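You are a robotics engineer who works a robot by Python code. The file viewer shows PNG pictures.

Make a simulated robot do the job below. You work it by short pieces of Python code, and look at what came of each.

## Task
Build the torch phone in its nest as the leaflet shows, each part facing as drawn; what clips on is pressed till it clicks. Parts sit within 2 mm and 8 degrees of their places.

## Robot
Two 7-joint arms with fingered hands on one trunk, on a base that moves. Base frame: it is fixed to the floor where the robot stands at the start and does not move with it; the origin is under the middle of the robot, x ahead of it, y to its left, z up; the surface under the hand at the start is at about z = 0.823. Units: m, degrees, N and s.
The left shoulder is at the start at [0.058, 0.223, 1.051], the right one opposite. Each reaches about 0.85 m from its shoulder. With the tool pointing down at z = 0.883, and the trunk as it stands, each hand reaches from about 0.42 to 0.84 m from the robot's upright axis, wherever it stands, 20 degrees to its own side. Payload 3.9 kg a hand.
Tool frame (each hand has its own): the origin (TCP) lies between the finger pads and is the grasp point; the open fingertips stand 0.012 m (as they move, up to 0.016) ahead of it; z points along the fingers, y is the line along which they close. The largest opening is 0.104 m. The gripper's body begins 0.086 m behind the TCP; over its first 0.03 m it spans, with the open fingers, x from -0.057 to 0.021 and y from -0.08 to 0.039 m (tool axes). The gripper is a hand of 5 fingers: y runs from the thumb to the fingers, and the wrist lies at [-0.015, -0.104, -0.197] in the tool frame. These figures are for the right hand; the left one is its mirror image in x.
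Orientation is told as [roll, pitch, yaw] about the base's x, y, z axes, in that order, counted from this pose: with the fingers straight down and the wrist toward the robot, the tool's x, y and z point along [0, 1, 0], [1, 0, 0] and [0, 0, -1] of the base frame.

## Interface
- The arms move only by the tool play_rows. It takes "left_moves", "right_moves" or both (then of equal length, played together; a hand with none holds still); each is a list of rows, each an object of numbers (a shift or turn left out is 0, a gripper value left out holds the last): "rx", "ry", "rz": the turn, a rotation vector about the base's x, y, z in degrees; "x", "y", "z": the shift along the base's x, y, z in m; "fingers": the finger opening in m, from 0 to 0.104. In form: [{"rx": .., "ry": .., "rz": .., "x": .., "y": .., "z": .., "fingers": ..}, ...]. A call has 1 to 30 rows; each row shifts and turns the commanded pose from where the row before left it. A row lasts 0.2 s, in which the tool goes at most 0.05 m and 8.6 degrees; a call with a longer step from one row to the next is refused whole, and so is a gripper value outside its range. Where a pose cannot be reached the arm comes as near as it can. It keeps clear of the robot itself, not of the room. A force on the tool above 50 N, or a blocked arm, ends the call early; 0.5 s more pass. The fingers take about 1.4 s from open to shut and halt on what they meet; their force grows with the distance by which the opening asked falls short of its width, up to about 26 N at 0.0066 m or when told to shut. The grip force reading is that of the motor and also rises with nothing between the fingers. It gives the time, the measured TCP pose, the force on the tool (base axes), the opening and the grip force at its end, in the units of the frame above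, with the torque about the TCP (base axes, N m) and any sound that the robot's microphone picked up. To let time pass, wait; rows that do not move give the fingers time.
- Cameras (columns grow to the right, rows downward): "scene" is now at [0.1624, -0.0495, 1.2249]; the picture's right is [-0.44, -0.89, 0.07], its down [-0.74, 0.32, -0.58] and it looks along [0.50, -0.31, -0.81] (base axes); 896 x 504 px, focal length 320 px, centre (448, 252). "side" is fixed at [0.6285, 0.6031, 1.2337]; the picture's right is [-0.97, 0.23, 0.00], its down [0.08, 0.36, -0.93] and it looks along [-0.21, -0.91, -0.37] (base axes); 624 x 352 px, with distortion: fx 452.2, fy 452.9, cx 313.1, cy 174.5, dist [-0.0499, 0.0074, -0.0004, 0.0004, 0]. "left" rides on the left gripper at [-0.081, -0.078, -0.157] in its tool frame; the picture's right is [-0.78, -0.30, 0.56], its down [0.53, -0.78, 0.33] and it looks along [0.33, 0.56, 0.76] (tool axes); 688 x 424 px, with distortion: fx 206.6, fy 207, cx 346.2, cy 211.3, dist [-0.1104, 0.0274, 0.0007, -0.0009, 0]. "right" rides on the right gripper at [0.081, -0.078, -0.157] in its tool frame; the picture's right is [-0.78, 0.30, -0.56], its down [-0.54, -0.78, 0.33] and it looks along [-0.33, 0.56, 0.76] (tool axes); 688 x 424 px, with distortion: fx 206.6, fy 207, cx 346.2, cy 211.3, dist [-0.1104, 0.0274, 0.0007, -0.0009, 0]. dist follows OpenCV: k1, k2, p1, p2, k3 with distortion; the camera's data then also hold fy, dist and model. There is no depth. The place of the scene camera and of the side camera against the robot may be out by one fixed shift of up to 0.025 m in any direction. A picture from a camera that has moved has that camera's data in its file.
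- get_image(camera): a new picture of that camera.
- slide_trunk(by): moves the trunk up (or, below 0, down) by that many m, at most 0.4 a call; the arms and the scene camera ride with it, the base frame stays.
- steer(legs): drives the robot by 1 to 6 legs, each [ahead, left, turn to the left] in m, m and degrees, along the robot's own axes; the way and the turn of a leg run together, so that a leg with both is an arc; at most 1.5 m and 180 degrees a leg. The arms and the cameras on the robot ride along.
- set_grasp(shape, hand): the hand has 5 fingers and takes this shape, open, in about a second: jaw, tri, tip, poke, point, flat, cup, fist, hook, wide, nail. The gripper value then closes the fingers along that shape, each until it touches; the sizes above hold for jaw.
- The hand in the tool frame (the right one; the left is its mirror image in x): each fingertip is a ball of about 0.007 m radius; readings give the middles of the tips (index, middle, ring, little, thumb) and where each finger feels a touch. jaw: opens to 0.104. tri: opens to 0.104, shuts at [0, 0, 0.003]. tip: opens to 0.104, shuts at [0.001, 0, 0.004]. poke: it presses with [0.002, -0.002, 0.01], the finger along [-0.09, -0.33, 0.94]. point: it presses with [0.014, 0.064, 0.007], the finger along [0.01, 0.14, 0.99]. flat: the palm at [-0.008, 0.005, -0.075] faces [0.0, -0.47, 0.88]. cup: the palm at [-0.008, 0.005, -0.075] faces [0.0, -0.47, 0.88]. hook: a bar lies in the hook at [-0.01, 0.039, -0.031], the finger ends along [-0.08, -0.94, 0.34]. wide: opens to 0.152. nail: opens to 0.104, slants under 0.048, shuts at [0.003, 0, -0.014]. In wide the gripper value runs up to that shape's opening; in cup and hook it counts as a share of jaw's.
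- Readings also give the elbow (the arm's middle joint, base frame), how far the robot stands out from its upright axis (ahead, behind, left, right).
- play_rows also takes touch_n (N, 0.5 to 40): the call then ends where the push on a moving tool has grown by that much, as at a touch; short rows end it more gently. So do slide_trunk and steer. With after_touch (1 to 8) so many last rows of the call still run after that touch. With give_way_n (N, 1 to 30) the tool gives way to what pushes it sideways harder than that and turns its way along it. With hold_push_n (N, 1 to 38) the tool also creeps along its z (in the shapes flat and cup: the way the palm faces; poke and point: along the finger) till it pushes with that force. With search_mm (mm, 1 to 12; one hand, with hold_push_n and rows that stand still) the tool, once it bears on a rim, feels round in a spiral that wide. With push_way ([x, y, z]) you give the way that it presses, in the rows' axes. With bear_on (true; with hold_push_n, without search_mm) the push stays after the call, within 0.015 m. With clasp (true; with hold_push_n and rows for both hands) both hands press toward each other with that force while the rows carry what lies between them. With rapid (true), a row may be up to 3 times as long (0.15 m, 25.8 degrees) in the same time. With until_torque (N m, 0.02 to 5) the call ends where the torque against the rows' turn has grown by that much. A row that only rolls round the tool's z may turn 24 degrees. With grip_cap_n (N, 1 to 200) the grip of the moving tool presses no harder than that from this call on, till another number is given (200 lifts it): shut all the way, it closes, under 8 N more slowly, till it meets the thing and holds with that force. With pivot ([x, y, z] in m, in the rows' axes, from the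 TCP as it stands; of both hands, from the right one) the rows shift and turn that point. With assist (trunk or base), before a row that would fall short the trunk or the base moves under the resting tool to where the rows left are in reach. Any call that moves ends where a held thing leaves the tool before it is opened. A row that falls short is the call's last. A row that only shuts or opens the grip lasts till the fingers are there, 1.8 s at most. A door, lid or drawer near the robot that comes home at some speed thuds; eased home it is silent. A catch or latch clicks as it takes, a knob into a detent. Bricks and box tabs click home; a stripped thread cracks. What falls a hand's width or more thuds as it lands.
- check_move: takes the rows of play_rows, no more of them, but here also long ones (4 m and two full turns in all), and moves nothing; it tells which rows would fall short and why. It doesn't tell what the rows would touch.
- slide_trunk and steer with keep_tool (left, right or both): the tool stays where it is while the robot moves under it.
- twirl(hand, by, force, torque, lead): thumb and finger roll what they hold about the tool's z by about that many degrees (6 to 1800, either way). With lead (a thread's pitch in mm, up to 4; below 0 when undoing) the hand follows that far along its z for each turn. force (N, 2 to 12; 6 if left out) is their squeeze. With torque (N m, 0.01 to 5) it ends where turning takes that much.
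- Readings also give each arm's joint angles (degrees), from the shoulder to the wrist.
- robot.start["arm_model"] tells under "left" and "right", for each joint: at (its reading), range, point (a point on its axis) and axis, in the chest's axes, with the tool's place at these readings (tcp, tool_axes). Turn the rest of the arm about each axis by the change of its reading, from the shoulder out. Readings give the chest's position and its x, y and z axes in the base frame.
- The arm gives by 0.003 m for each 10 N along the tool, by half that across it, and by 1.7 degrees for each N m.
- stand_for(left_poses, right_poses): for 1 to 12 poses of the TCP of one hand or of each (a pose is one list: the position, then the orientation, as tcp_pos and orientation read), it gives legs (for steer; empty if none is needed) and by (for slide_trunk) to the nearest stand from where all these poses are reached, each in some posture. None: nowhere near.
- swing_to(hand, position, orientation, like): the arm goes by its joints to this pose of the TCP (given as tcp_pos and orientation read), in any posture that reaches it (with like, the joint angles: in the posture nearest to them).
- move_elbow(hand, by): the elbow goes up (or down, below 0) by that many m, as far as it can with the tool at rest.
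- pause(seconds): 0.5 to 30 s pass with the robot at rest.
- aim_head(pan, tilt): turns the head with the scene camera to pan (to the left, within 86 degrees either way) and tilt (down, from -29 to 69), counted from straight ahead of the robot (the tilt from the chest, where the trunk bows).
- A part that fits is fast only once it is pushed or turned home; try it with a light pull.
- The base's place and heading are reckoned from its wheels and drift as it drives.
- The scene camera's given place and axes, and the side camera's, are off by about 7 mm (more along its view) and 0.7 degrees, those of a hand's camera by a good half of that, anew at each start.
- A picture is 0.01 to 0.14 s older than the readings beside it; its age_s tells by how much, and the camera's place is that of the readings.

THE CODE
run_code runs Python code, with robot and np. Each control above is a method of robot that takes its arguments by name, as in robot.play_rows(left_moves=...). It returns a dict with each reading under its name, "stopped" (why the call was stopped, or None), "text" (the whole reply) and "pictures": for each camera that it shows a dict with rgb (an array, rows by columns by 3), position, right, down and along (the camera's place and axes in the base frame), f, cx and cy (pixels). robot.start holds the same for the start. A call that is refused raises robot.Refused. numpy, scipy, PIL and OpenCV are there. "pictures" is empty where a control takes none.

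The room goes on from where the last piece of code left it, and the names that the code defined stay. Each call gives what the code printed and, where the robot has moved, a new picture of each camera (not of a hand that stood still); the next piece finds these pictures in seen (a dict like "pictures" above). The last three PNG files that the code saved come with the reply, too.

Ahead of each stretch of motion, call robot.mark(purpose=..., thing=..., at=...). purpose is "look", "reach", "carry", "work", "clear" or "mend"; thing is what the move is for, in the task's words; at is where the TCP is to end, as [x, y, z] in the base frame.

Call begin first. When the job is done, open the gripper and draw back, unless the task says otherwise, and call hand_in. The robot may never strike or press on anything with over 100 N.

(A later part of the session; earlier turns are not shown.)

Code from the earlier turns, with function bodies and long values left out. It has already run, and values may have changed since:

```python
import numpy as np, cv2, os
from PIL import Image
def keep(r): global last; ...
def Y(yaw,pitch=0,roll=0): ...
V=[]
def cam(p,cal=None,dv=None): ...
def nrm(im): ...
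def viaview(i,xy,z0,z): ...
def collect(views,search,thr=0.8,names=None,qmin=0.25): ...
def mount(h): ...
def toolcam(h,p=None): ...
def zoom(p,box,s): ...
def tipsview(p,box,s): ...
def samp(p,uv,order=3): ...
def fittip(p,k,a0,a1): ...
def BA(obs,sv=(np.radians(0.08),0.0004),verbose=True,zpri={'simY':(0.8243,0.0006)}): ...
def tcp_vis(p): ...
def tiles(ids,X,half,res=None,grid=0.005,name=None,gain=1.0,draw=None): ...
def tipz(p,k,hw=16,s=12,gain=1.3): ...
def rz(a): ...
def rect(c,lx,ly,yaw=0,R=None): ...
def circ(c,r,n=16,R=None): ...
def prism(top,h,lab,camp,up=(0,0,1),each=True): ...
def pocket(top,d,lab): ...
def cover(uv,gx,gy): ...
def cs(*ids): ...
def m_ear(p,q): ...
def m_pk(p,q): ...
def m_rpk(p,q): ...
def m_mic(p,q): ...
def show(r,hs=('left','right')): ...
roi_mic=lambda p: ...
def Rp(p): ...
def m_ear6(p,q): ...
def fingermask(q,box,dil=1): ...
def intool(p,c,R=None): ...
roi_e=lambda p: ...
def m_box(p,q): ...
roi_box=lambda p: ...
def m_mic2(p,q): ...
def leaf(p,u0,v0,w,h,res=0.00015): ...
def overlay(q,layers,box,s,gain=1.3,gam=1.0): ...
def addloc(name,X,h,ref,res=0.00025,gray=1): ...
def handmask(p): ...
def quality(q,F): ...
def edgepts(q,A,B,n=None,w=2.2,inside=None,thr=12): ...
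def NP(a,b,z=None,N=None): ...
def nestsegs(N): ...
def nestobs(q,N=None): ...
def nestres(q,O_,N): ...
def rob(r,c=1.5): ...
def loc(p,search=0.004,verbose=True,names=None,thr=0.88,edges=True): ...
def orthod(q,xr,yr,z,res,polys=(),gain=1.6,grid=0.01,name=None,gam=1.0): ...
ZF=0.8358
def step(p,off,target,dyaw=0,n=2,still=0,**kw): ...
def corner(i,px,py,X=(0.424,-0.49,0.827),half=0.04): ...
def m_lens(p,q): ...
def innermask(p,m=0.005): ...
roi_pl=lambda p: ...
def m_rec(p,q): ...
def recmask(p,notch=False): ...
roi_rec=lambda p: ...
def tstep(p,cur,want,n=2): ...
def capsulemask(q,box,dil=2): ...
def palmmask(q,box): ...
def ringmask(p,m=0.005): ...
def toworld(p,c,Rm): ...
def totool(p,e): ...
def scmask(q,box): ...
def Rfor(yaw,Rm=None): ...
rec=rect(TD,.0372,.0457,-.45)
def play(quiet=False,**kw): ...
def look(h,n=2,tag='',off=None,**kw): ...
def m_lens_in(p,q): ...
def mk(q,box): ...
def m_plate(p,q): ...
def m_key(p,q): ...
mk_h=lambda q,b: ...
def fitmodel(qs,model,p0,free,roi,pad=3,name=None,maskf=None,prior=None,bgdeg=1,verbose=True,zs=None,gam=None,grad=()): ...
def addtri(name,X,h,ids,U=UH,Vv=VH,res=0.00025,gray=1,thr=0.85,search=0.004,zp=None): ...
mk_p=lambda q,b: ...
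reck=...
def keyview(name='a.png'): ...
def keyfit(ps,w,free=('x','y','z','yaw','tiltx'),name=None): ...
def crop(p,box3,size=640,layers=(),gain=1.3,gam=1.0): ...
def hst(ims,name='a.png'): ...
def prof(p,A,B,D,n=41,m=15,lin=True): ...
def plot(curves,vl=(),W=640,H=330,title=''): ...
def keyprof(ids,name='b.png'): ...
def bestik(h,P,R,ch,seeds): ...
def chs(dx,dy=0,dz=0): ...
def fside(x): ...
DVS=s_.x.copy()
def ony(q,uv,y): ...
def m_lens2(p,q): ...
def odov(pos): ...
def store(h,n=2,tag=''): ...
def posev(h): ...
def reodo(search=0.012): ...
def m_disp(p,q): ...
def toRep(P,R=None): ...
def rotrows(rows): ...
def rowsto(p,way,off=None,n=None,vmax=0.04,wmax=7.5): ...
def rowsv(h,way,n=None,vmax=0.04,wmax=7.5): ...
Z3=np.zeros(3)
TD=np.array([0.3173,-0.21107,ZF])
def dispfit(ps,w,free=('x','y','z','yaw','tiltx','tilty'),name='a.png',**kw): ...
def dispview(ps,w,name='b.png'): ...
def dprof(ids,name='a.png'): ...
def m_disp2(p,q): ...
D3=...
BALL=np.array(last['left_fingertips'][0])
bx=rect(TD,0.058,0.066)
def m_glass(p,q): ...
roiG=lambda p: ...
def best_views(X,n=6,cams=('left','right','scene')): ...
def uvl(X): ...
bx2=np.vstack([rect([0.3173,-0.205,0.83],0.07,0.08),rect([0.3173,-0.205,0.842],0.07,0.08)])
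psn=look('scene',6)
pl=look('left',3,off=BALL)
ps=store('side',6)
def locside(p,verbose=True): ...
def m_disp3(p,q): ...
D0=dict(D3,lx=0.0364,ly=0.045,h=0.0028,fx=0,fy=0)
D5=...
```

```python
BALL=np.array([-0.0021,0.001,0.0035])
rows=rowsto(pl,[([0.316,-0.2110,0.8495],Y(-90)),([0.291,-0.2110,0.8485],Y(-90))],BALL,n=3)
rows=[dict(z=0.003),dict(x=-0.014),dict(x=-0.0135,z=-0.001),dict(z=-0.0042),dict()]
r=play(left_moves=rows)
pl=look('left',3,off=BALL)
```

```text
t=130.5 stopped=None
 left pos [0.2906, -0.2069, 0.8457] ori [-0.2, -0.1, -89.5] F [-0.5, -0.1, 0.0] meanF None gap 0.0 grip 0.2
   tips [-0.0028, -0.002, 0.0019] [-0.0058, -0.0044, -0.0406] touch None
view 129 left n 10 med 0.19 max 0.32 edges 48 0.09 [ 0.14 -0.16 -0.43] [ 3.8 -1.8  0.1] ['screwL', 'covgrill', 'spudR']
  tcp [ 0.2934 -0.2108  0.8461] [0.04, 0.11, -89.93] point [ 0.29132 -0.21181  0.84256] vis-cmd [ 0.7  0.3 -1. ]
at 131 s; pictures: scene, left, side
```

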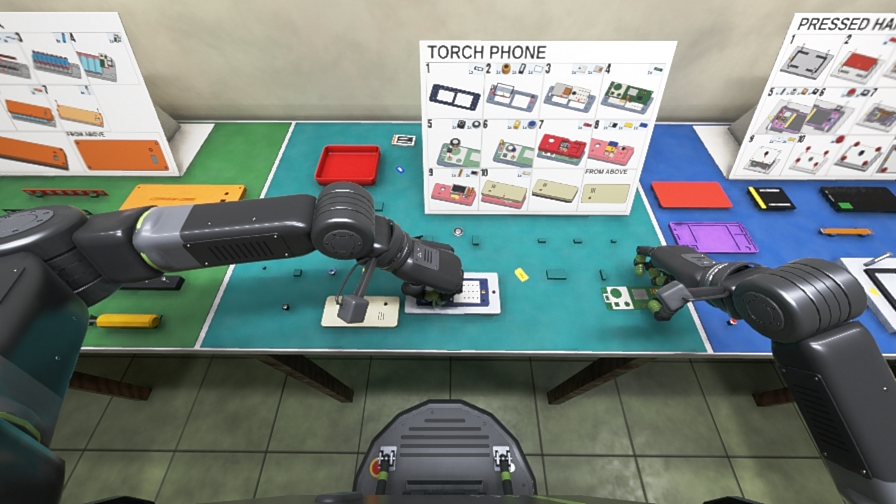

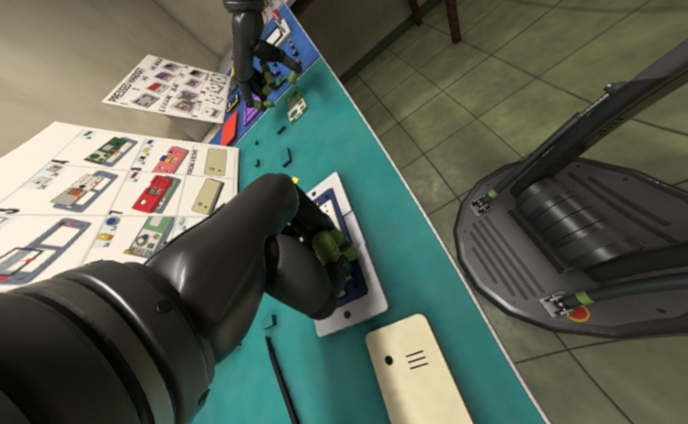

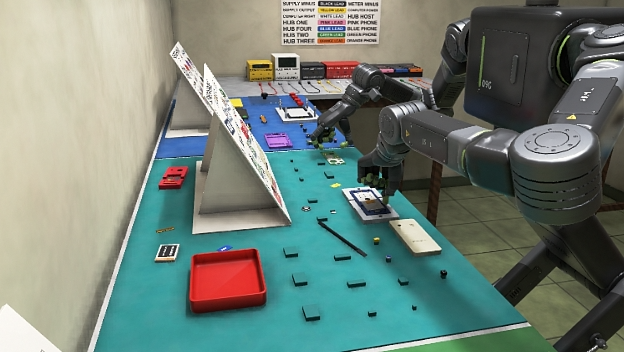

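```python
r=play(left_moves=[dict(x=0.001,y=-0.001,z=-0.0009)]+[dict(x=0.0007)]*7+[dict(),dict()],touch_n=2.5)
pl=look('left',3,off=np.array(r['left_fingertips'][0])); ps=locside(store('side',6)); psn=look('scene',4)
hst([crop(V[i],bx2,gam=0.7,gain=1.0,size=650,layers=[('r',rec,None)]) for i in(128,ps['i'])],'b.png')
hst([crop(pl,bx,gam=0.7,gain=1.0,layers=[('r',rec,None)],size=500),crop(psn,bx,gam=0.7,gain=1.0,layers=[('r',rec,None)],size=500)],'a.png')
```

```text
t=133.3 stopped=stopped in row 10 (left hand): the force on the tool changed by as much as was asked; the commanded pose now lies on the row's line, as far along as the tool got
 left pos [0.2941, -0.2072, 0.8453] ori [-0.2, -0.1, -89.6] F [-1.7, 0.6, 1.3] meanF [-1.2, 0.31, 1.79] gap 0.0 grip 0.0
   tips [-0.0025, 0.0001, 0.0029] [-0.006, -0.003, -0.0407] touch [[0.0009, 0.0026, 0.0097], None, None, None, None]
 stopped in row 10 (left hand): the force on the tool changed by as much as was asked; the commanded pose now lies on the row's line, as far along as the tool got
view 130 left n 11 med 0.23 max 0.30 edges 50 0.08 [ 0.06 -0.29 -0.4 ] [ 3.  -3.3 -0.6] ['screwL', 'covhole', 'covgrill', 'spudR']
  tcp [ 0.2973 -0.2116  0.8457] [0.04, 0.07, -89.96] point [ 0.29478 -0.21166  0.84281] vis-cmd [0. 0. 0.]
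view 131 side n 1 med 0.07 max 0.07 edges 80 0.21 [-0.4   0.34  0.05] [9.1 2.7 4.5] ['spudL']
view 132 scene n 34 med 0.06 max 0.24 edges 59 0.12 [-0.05  0.05 -0.61] [2.9 1.1 0.2] ['screwR', 'covhole', 'simY', 'spk', 'brd1', 'brd2', 'brd4']
at 134 s; pictures: scene, left, side, b.png, a.png
```

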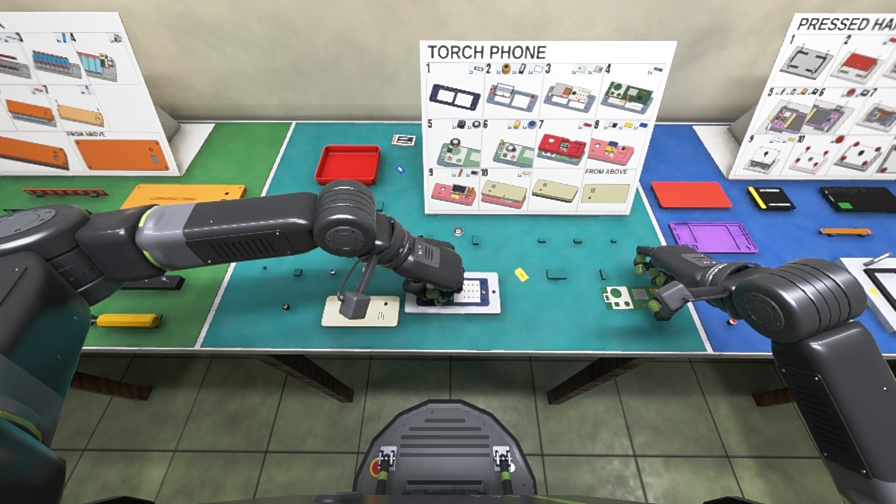

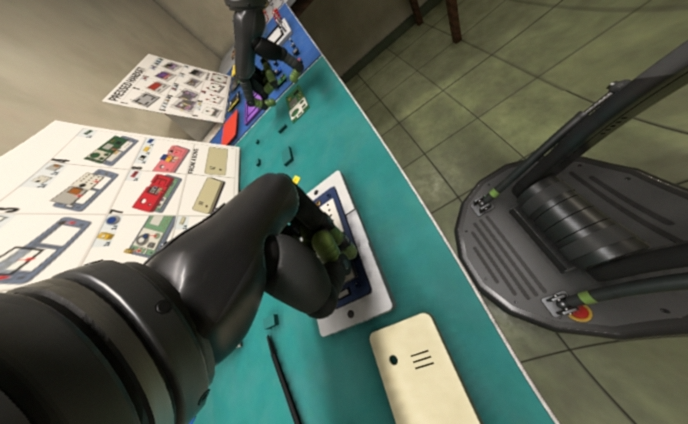

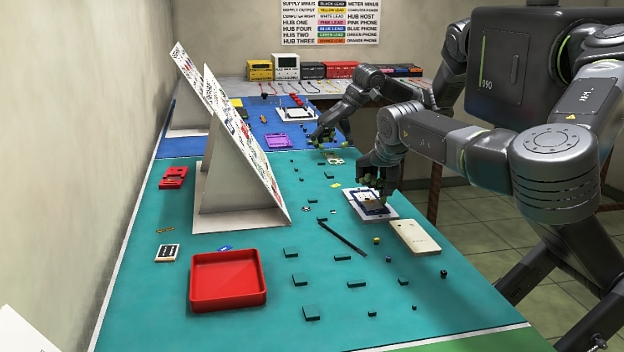

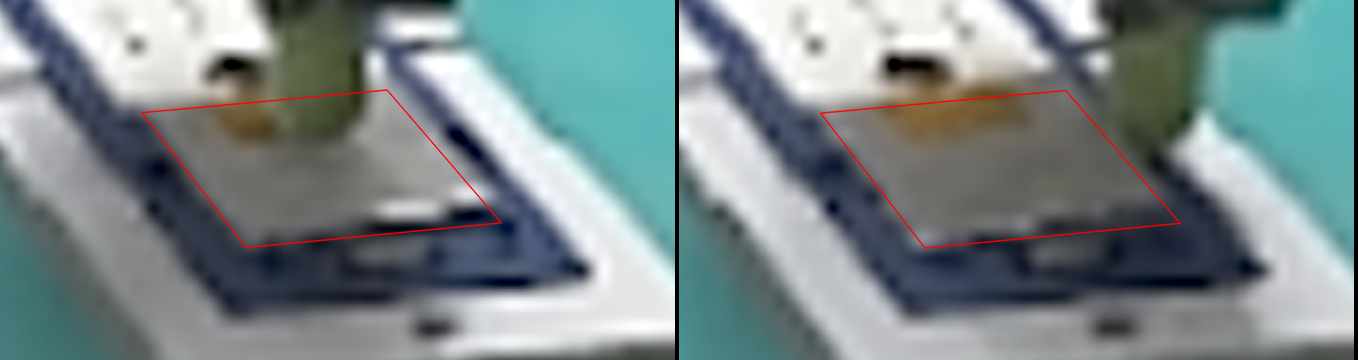

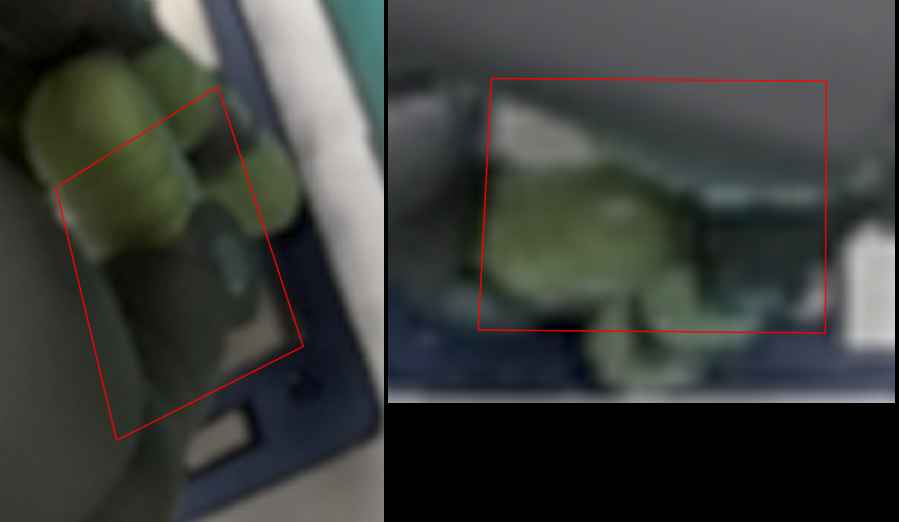

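```python
r=play(left_moves=[dict(x=-0.002,z=0.003),dict(z=0.012,rz=3),dict(z=0.012,x=0.005,rz=7.5)],quiet=True)
r=keep(robot.set_grasp(shape='nail',hand='left'))
rows=rowsv('left',[([0.312,-0.212,0.868],Y(-20),0.043),([0.3175,-0.2122,0.845],Y(-0.5),0.043)])
c=robot.check_move(left_moves=rows); print(len(rows),c['text'][:100])
ps=locside(store('side',8)); psn=look('scene',6); pl=look('left',4)
hst([crop(V[i],bx2,gam=0.7,gain=1.0,size=650,layers=[('r',rec,None)]) for i in(117,ps['i'])],'b.png')
hst([crop(pl,bx,gam=0.7,gain=1.0,layers=[('r',rec,None)],size=640),crop(psn,bx,gam=0.7,gain=1.0,layers=[('r',rec,None)],size=600)],'a.png')
dprof([103,115,psn['i'],116,pl['i']],'c.png')
```

```text
11 every row is in reach
left fingertips at the last pose, as now bent (base frame): [[0.374, -0.211, 0
view 133 side n 1 med 0.06 max 0.06 edges 80 0.15 [-0.37  0.33  0.1 ] [8.  2.  4.3] ['spudL']
view 134 scene n 32 med 0.07 max 0.28 edges 54 0.12 [-0.06  0.06 -0.63] [3.1 1.4 0.3] ['screwR', 'simY', 'brd1', 'brd2', 'brd4']
view 135 left n 13 med 0.11 max 0.43 edges 44 0.05 [-0.04 -0.03 -0.6 ] [ 3.  -1.8 -1.3] ['screwR', 'covgrill', 'brd1', 'brd2']
  tcp [ 0.2995 -0.2116  0.8722] [-0.06, 0.04, -79.39] point [ 0.29653 -0.21211  0.87919] vis-cmd [-0.8  0.  -0.5]
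at 137 s; pictures: scene, left, side, b.png, a.png, c.png
```

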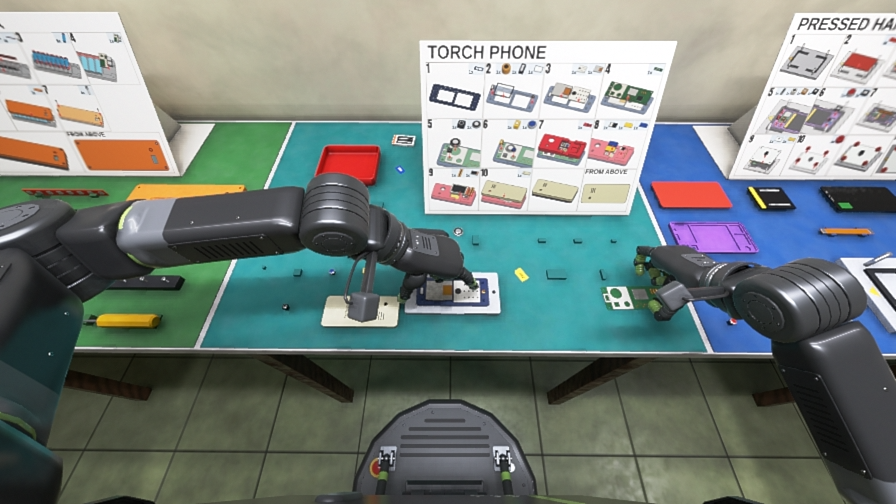

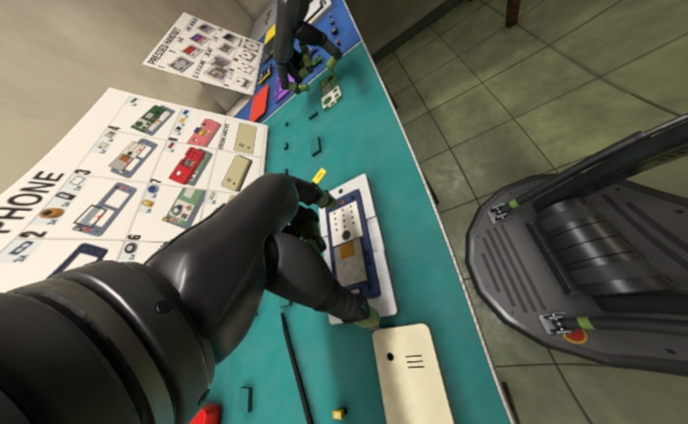

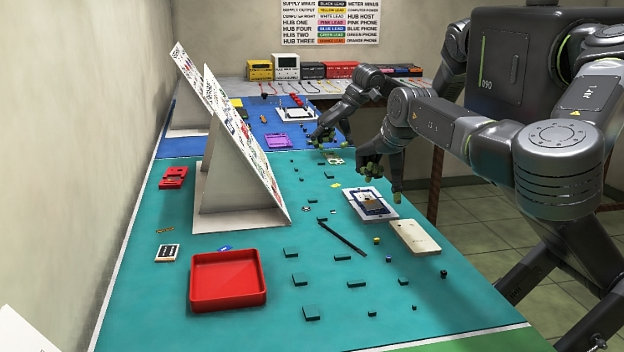

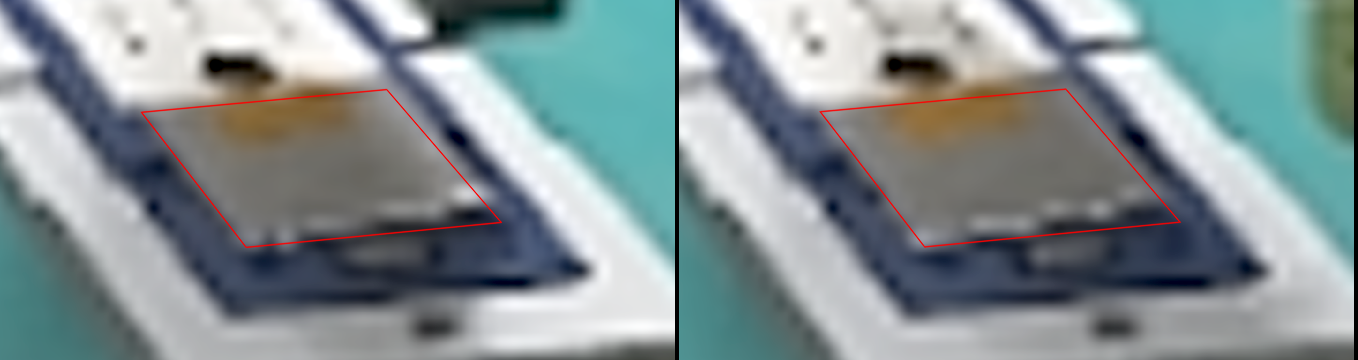

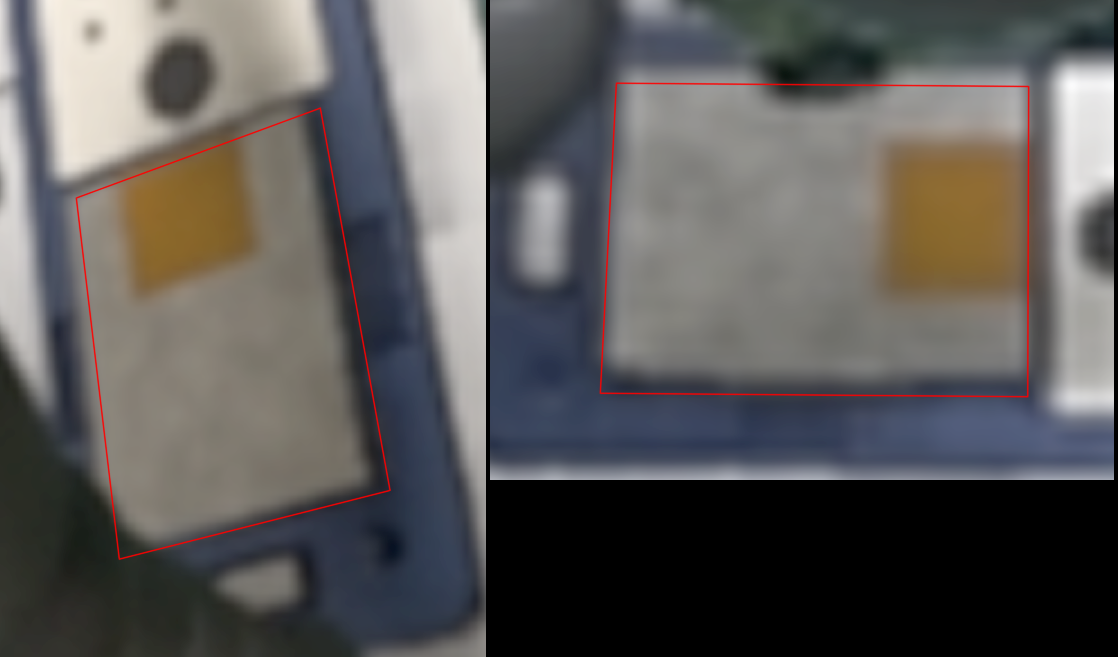

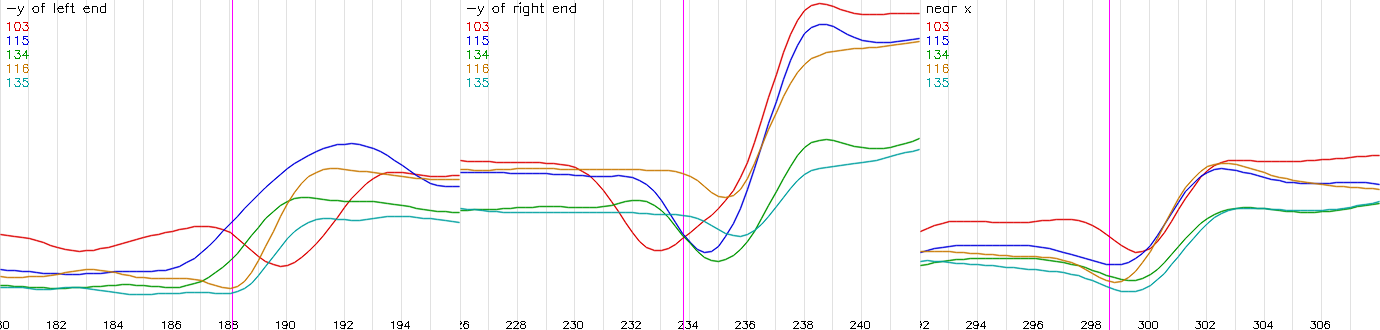

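```python
D7=fitmodel(cs(133,134,135),m_disp3,dict(D5,x=0.318),['x','y','z','yaw','tiltx','tilty','fx','fy'],roi_pl,pad=4,name='a.png',maskf=capsulemask,bgdeg=0,grad=('b','f'))
print(np.round(roi_pl(D7)*1e3,1))
# frame shift from the keypad dots
for ids in((103,),(115,),(134,),(116,),(135,)):
    k=keyfit([V[i] for i in ids],dict(x=.31704,y=-.2597,z=0.8364,yaw=-0.45,tiltx=0,tilty=0),free=('x','y'))
def xprof(ids,y0,name):
    xa=np.linspace(0.284,0.308,97); xb=np.linspace(0.328,0.352,97); A=[];B=[]
    for i in ids:
        A+=[(xa*1e3,1.6*prof(V[i],[xa[0],y0,ZF],[xa[-1],y0,ZF],[0,0.003,0],97)[:,0],str(i))]
        B+=[(xb*1e3,1.6*prof(V[i],[xb[0],y0,ZF],[xb[-1],y0,ZF],[0,0.003,0],97)[:,0],str(i))]
    Image.fromarray(np.hstack([plot(A,[290.9,298.7],W=680,title='near'),plot(B,[335.9,343.4],W=680,title='far')])).save(name)
xprof([95,103,115,134,116,135],-0.226,'b.png')
```

```text
x=317.97(0.21) y=-211.39(0.13) z=838.04(0.33) yaw=-0.65(0.48) tiltx=-1.48(0.82) tilty=2.58(0.70) fx=1.37(0.21) fy=0.46(0.18) rms 17.9
[[ 336.4 -189.1  836.6]
 [ 300.  -188.7  838.3]
 [ 299.6 -233.7  839.4]
 [ 335.9 -234.1  837.8]]
x=317.12(0.06) y=-259.43(0.07) rms 7.4
x=317.16(0.09) y=-259.30(0.09) rms 11.8
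x=317.22(0.31) y=-259.42(0.35) rms 32.5
x=317.13(0.05) y=-259.29(0.06) rms 8.7
x=317.23(0.10) y=-259.40(0.11) rms 13.7
at 137 s; pictures: a.png, b.png
```

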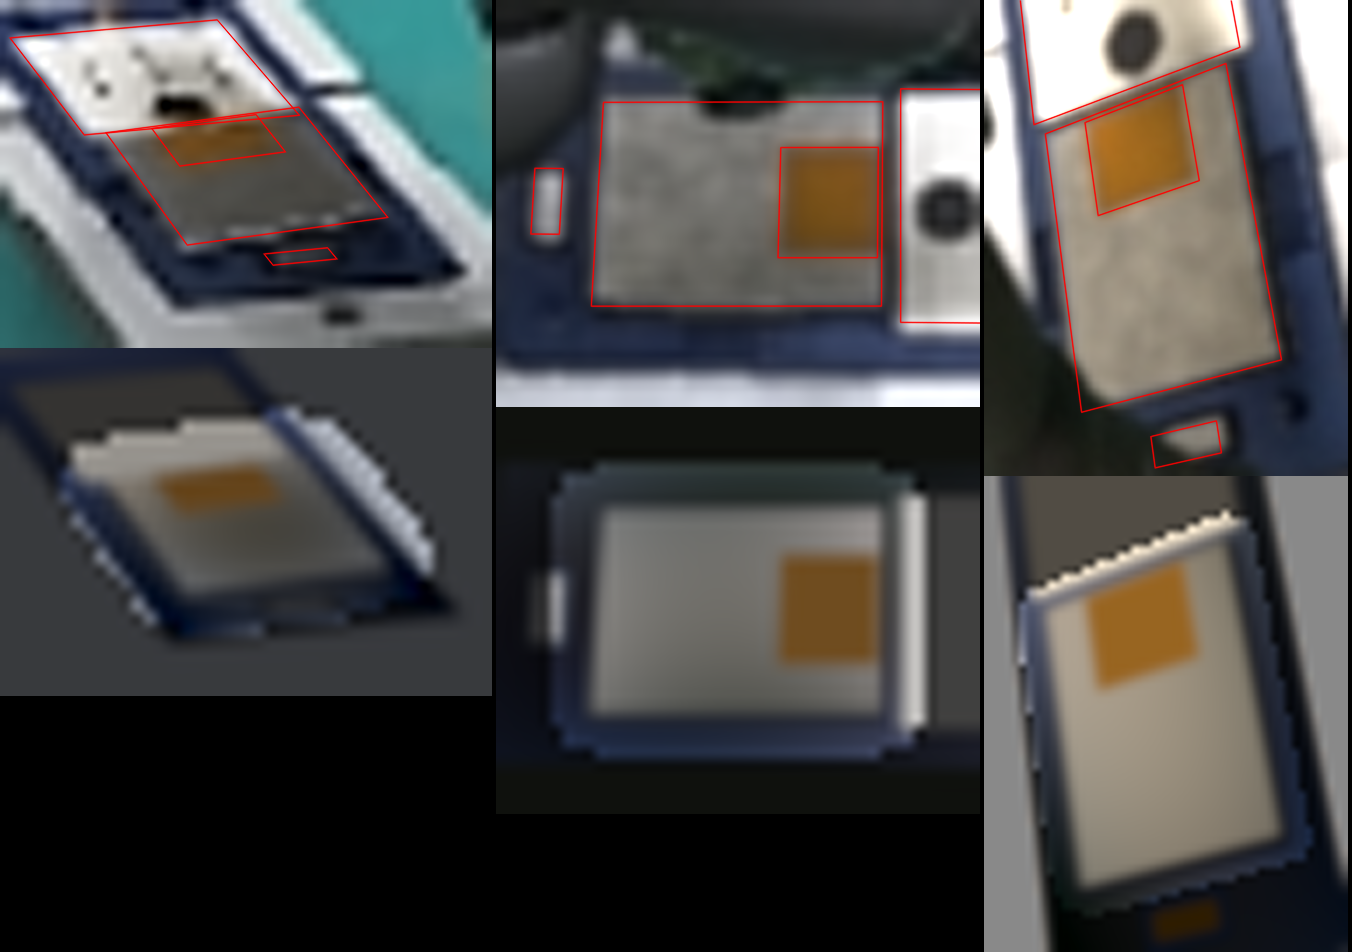

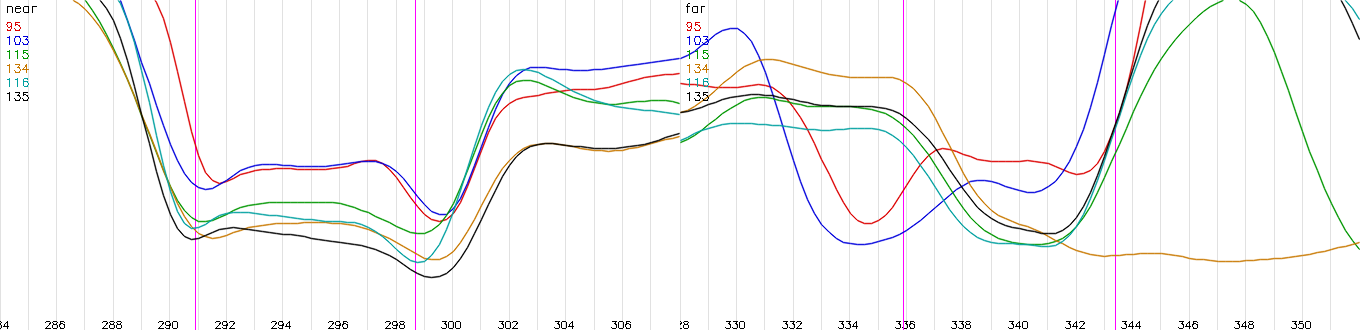

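```python
rows=rowsto(pl,[([0.312,-0.212,0.866],Y(-20),0.042),([0.3175,-0.2122,0.838],Y(-0.5),0.042)],Z3)
r=play(left_moves=rows+[dict()])
pl=look('left',4,off=Z3); ps=locside(store('side',4))
print(r['left_fingertips'])
hst([crop(pl,bx,gam=0.7,gain=1.0,layers=[('r',rec,None)],size=640),crop(ps,bx2,gam=0.7,gain=1.0,size=650,layers=[('r',rec,None)])],'a.png')
```

```text
t=139.5 stopped=None
 left pos [0.3128, -0.2081, 0.8395] ori [-0.3, -0.3, -0.2] F [0.1, 0.6, 1.0] meanF None gap 0.0423 grip 0.1
   tips [-0.0011, 0.028, -0.0143] [-0.0008, -0.0291, -0.0157] touch None
view 136 left n 14 med 0.07 max 0.26 edges 41 0.07 [-0.16 -0.02 -0.47] [ 3.  -1.6 -0.8] ['screwR', 'simY', 'sd', 'spk']
  tcp [ 0.3168 -0.2116  0.8385] [-0.41, -0.28, -0.71] point [ 0.31675 -0.21162  0.8385 ] vis-cmd [-1.6  0.4 -0. ]
view 137 side n 0 med 0.00 max 0.00 edges 61 0.17 [-0.4   0.31  0.13] [7.5 2.2 4.4] []
[[-0.0011, 0.028, -0.0143], [0.0084, -0.0039, -0.0473], [0.0253, -0.0066, -0.0566], [0.0362, -0.0077, -0.0621], [-0.0008, -0.0291, -0.0157]]
at 140 s; pictures: scene, left, side, a.png
```

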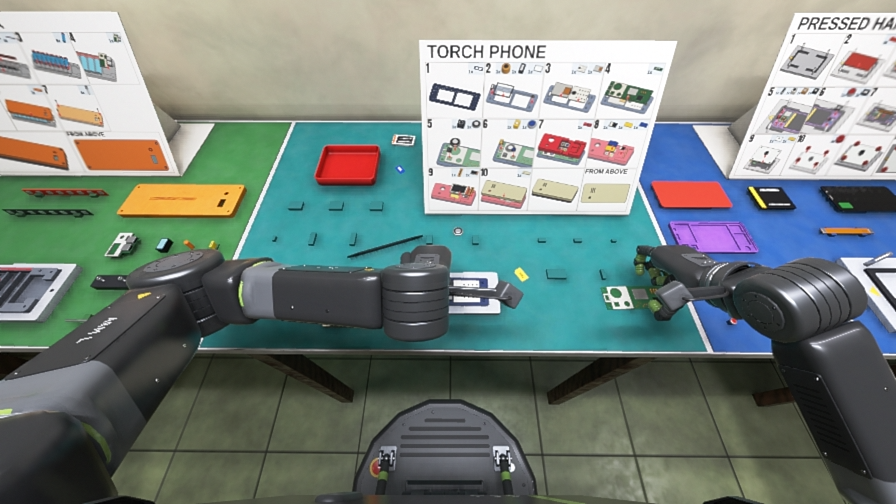

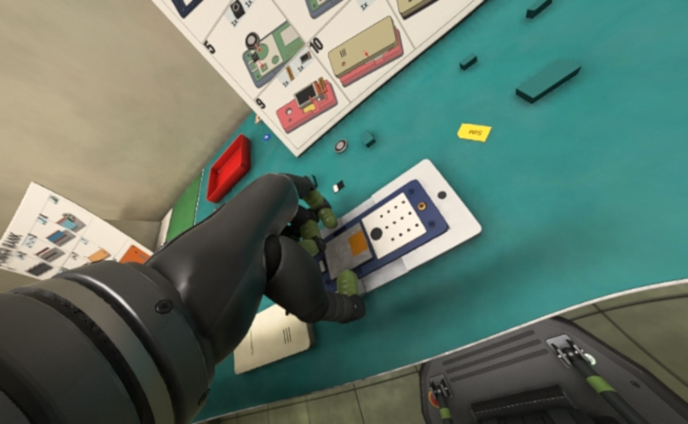

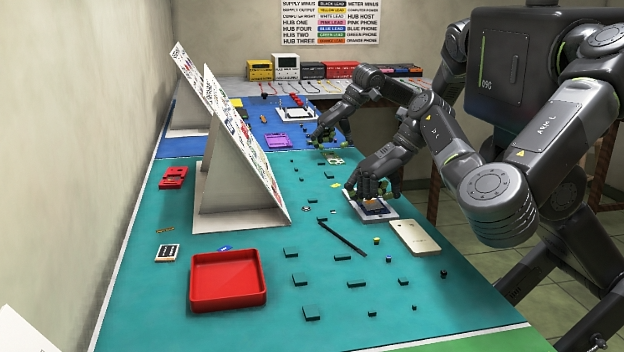

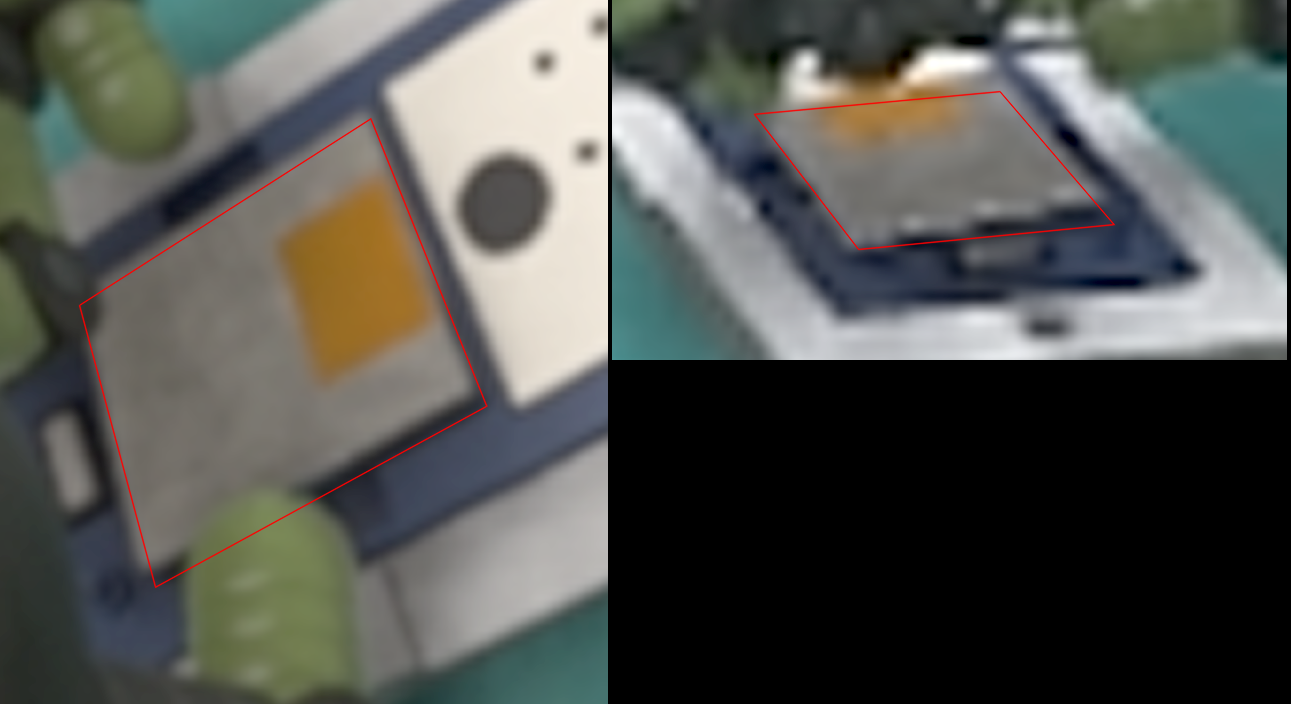

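```python
NAILT=np.array(r['left_fingertips'][4])+[0.0028,0.006,0.0071]
r=step(pl,NAILT,[0.2958,-0.2109,0.8365],n=3,still=1,touch_n=2.5)
NAILT=np.array(r['left_fingertips'][4])+[0.0028,0.006,0.0071]
pl=look('left',4,off=NAILT)
hst([crop(pl,bx,gam=0.7,gain=1.0,layers=[('r',rec,None)],size=640)],'a.png')
```

```text
step [  2.16  -1.63 -10.48]
t=140.5 stopped=None
 left pos [0.3152, -0.2102, 0.828] ori [-0.3, -0.4, -0.3] F [-0.2, -0.8, 1.2] meanF None gap 0.0424 grip 0.2
   tips [-0.0011, 0.028, -0.0143] [-0.0008, -0.0291, -0.0157] touch [[-0.005, 0.0245, -0.0057], None, None, None, None]
view 138 left n 13 med 0.10 max 0.25 edges 40 0.10 [-0.16 -0.08 -0.5 ] [ 3.1 -1.  -0.1] ['screwR', 'simY', 'spk']
  tcp [ 0.3191 -0.2132  0.8288] [-0.38, -0.28, -0.79] point [ 0.29594 -0.21081  0.83725] vis-cmd [-1.4  0.5  0.7]
at 141 s; pictures: scene, left, side, a.png
```

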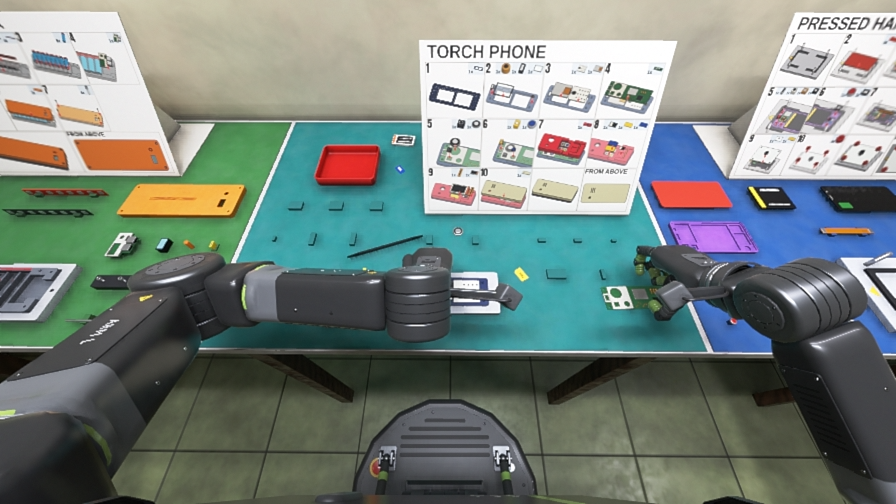

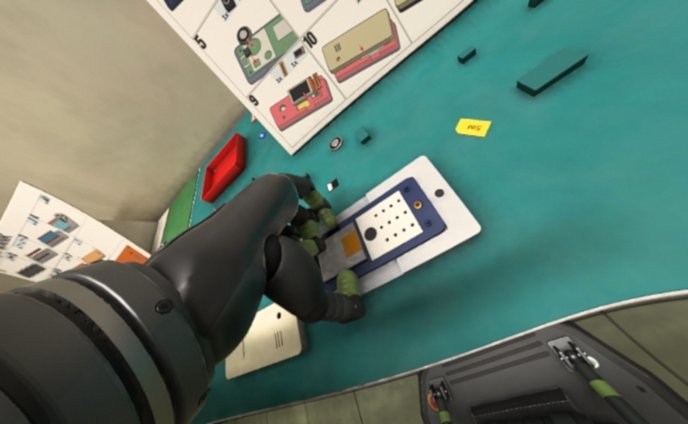

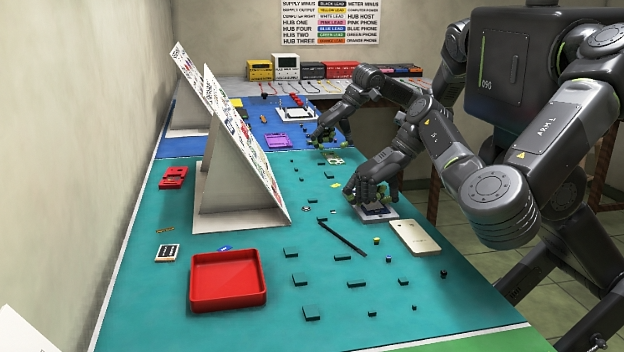

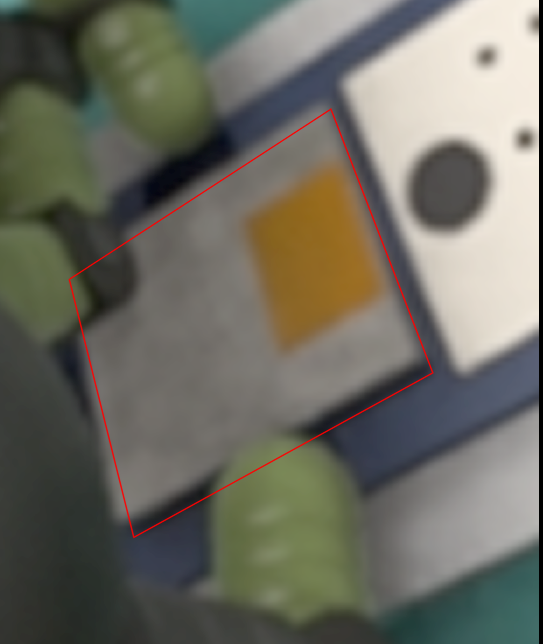

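```python
r=play(left_moves=[dict(y=0.002,ry=-2.0,x=0.001),dict()],quiet=True)
NAILT=np.array(r['left_fingertips'][4])+[0.0,0.006,0.0071]
pl=look('left',3,off=NAILT)
r=play(left_moves=[dict(x=0.0006)]*5+[dict(),dict()],touch_n=2.0)
pl=look('left',4,off=NAILT); ps=locside(store('side',6))
hst([crop(pl,bx,gam=0.7,gain=1.0,layers=[('r',rec,None)],size=640),crop(ps,bx2,gam=0.7,gain=1.0,size=650,layers=[('r',rec,None)])],'a.png')
xprof([116,135,138,pl['i']],-0.228,'b.png')
```

```text
view 139 left n 14 med 0.09 max 0.26 edges 40 0.09 [-0.1  -0.06 -0.59] [ 4.3 -0.5  1.4] ['screwR', 'simY', 'sd', 'spk']
  tcp [ 0.3199 -0.2113  0.8288] [-0.32, -2.17, -0.82] point [ 0.29735 -0.21138  0.83606] vis-cmd [-1.5  0.3  0.8]
t=142.6 stopped=stopped in row 5 (left hand): the force on the tool changed by as much as was asked; the commanded pose now lies on the row's line, as far along as the tool got
 left pos [0.3174, -0.2086, 0.8299] ori [-0.2, -2.1, -0.3] F [0.8, -0.3, 1.1] meanF None gap 0.0415 grip 0.0
   tips [-0.0011, 0.028, -0.0143] [-0.0006, -0.0295, -0.0151] touch [None, None, None, None, [0.0008, -0.0291, -0.0066]]
 stopped in row 5 (left hand): the force on the tool changed by as much as was asked; the commanded pose now lies on the row's line, as far along as the tool got
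view 140 left n 13 med 0.08 max 0.25 edges 40 0.09 [-0.11 -0.03 -0.66] [ 3.6 -0.9 -1.3] ['screwR', 'simY', 'sd']
  tcp [ 0.3209 -0.2111  0.8294] [-0.27, -2.21, -0.79] point [ 0.29828 -0.21118  0.83668] vis-cmd [0. 0. 0.]
view 141 side n 0 med 0.00 max 0.00 edges 56 0.15 [-0.43  0.28  0.06] [6.7 0.4 3.2] []
at 143 s; pictures: scene, side, a.png, b.png
```

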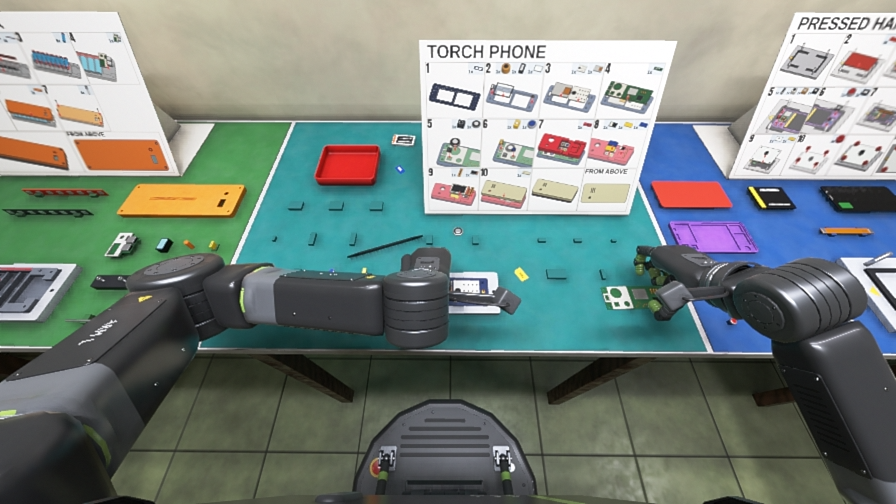

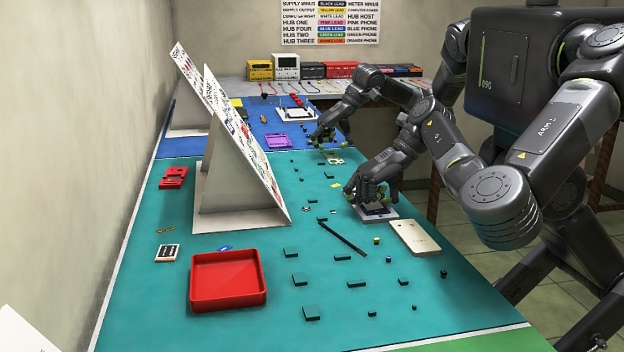

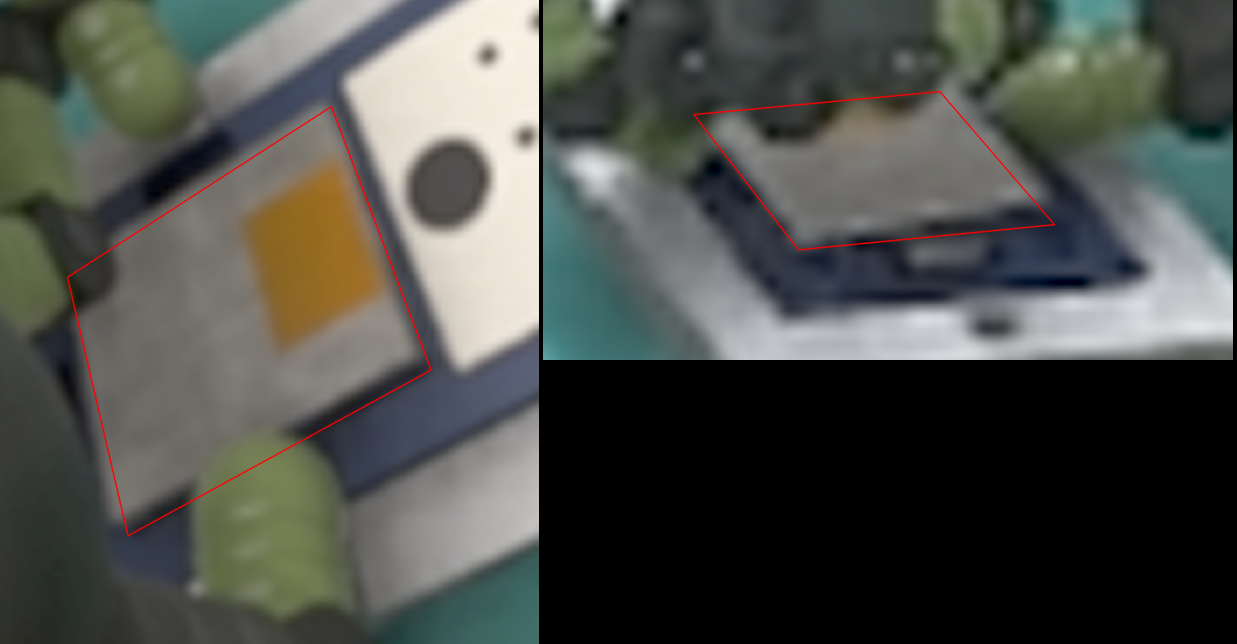

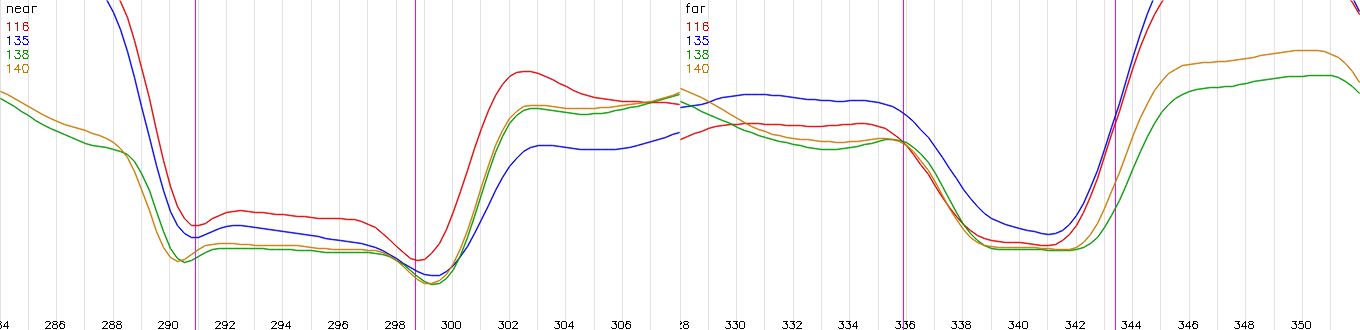

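```python
bv=[b for b in best_views(list(TD),80) if 55<=b[1]<=107]
print(bv)
```

```text
[(1.01, 107, 'left', [350, 253]), (0.95, 57, 'right', [352, 251]), (0.95, 56, 'right', [350, 252]), (0.95, 55, 'right', [350, 250]), (0.91, 67, 'left', [574, 197]), (0.91, 66, 'right', [336, 241]), (0.91, 65, 'left', [574, 197]), (0.91, 63, 'left', [574, 197]), (0.91, 62, 'left', [574, 197]), (0.91, 60, 'left', [573, 197]), (0.91, 58, 'left', [574, 197]), (0.9, 64, 'right', [336, 237]), (0.9, 61, 'right', [317, 246]), (0.9, 59, 'right', [316, 245]), (0.86, 82, 'left', [306, 273]), (0.86, 68, 'right', [269, 202]), (0.85, 84, 'left', [305, 274]), (0.85, 80, 'left', [306, 274]), (0.84, 77, 'left', [306, 274]), (0.83, 75, 'left', [309, 275]), (0.82, 73, 'left', [311, 275]), (0.77, 86, 'left', [325, 276]), (0.57, 97, 'scene', [437, 393]), (0.57, 95, 'scene', [437, 392]), (0.57, 92, 'scene', [437, 392]), (0.54, 88, 'right', [272, 84]), (0.54, 87, 'right', [272, 84]), (0.54, 85, 'right', [272, 84]), (0.54, 83, 'right', [272, 84]), (0.54, 81, 'right', [272, 84]), (0.54, 78, 'right', [272, 84]), (0.54, 76, 'right', [272, 84]), (0.54, 74, 'right', [272, 84]), (0.54, 70, 'right', [272, 84]), (0.52, 106, 'scene', [438, 291])]
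at 143 s; pictures: none, as the robot has not moved
```

```python
ids=[60,63,65,67,68,70]
for i in ids: print(i,V[i]['cam'],np.round(cam(V[i])['position'],3),V[i]['rd']['time_s'])
ims=[]
for i in ids:
    a=orthod(cam(V[i]),(0.287,0.348),(-0.243,-0.179),ZF,0.00014,polys=[rec],gain=1.0,grid=0,gam=0.6); cv2.putText(a,str(i),(3,14),0,0.5,(255,255,0),1); ims.append(a)
Image.fromarray(np.vstack([np.hstack(ims[:3]),np.hstack(ims[3:])])).save('a.png')
```

```text
60 left [ 0.343 -0.111  1.041] 60.7
63 left [ 0.343 -0.111  1.041] 65.8
65 left [ 0.343 -0.111  1.041] 67.2
67 left [ 0.343 -0.111  1.041] 69.3
68 right [ 0.215 -0.236  1.045] 69.3
70 right [ 0.124 -0.475  1.08 ] 71.8
at 143 s; pictures: a.png
```

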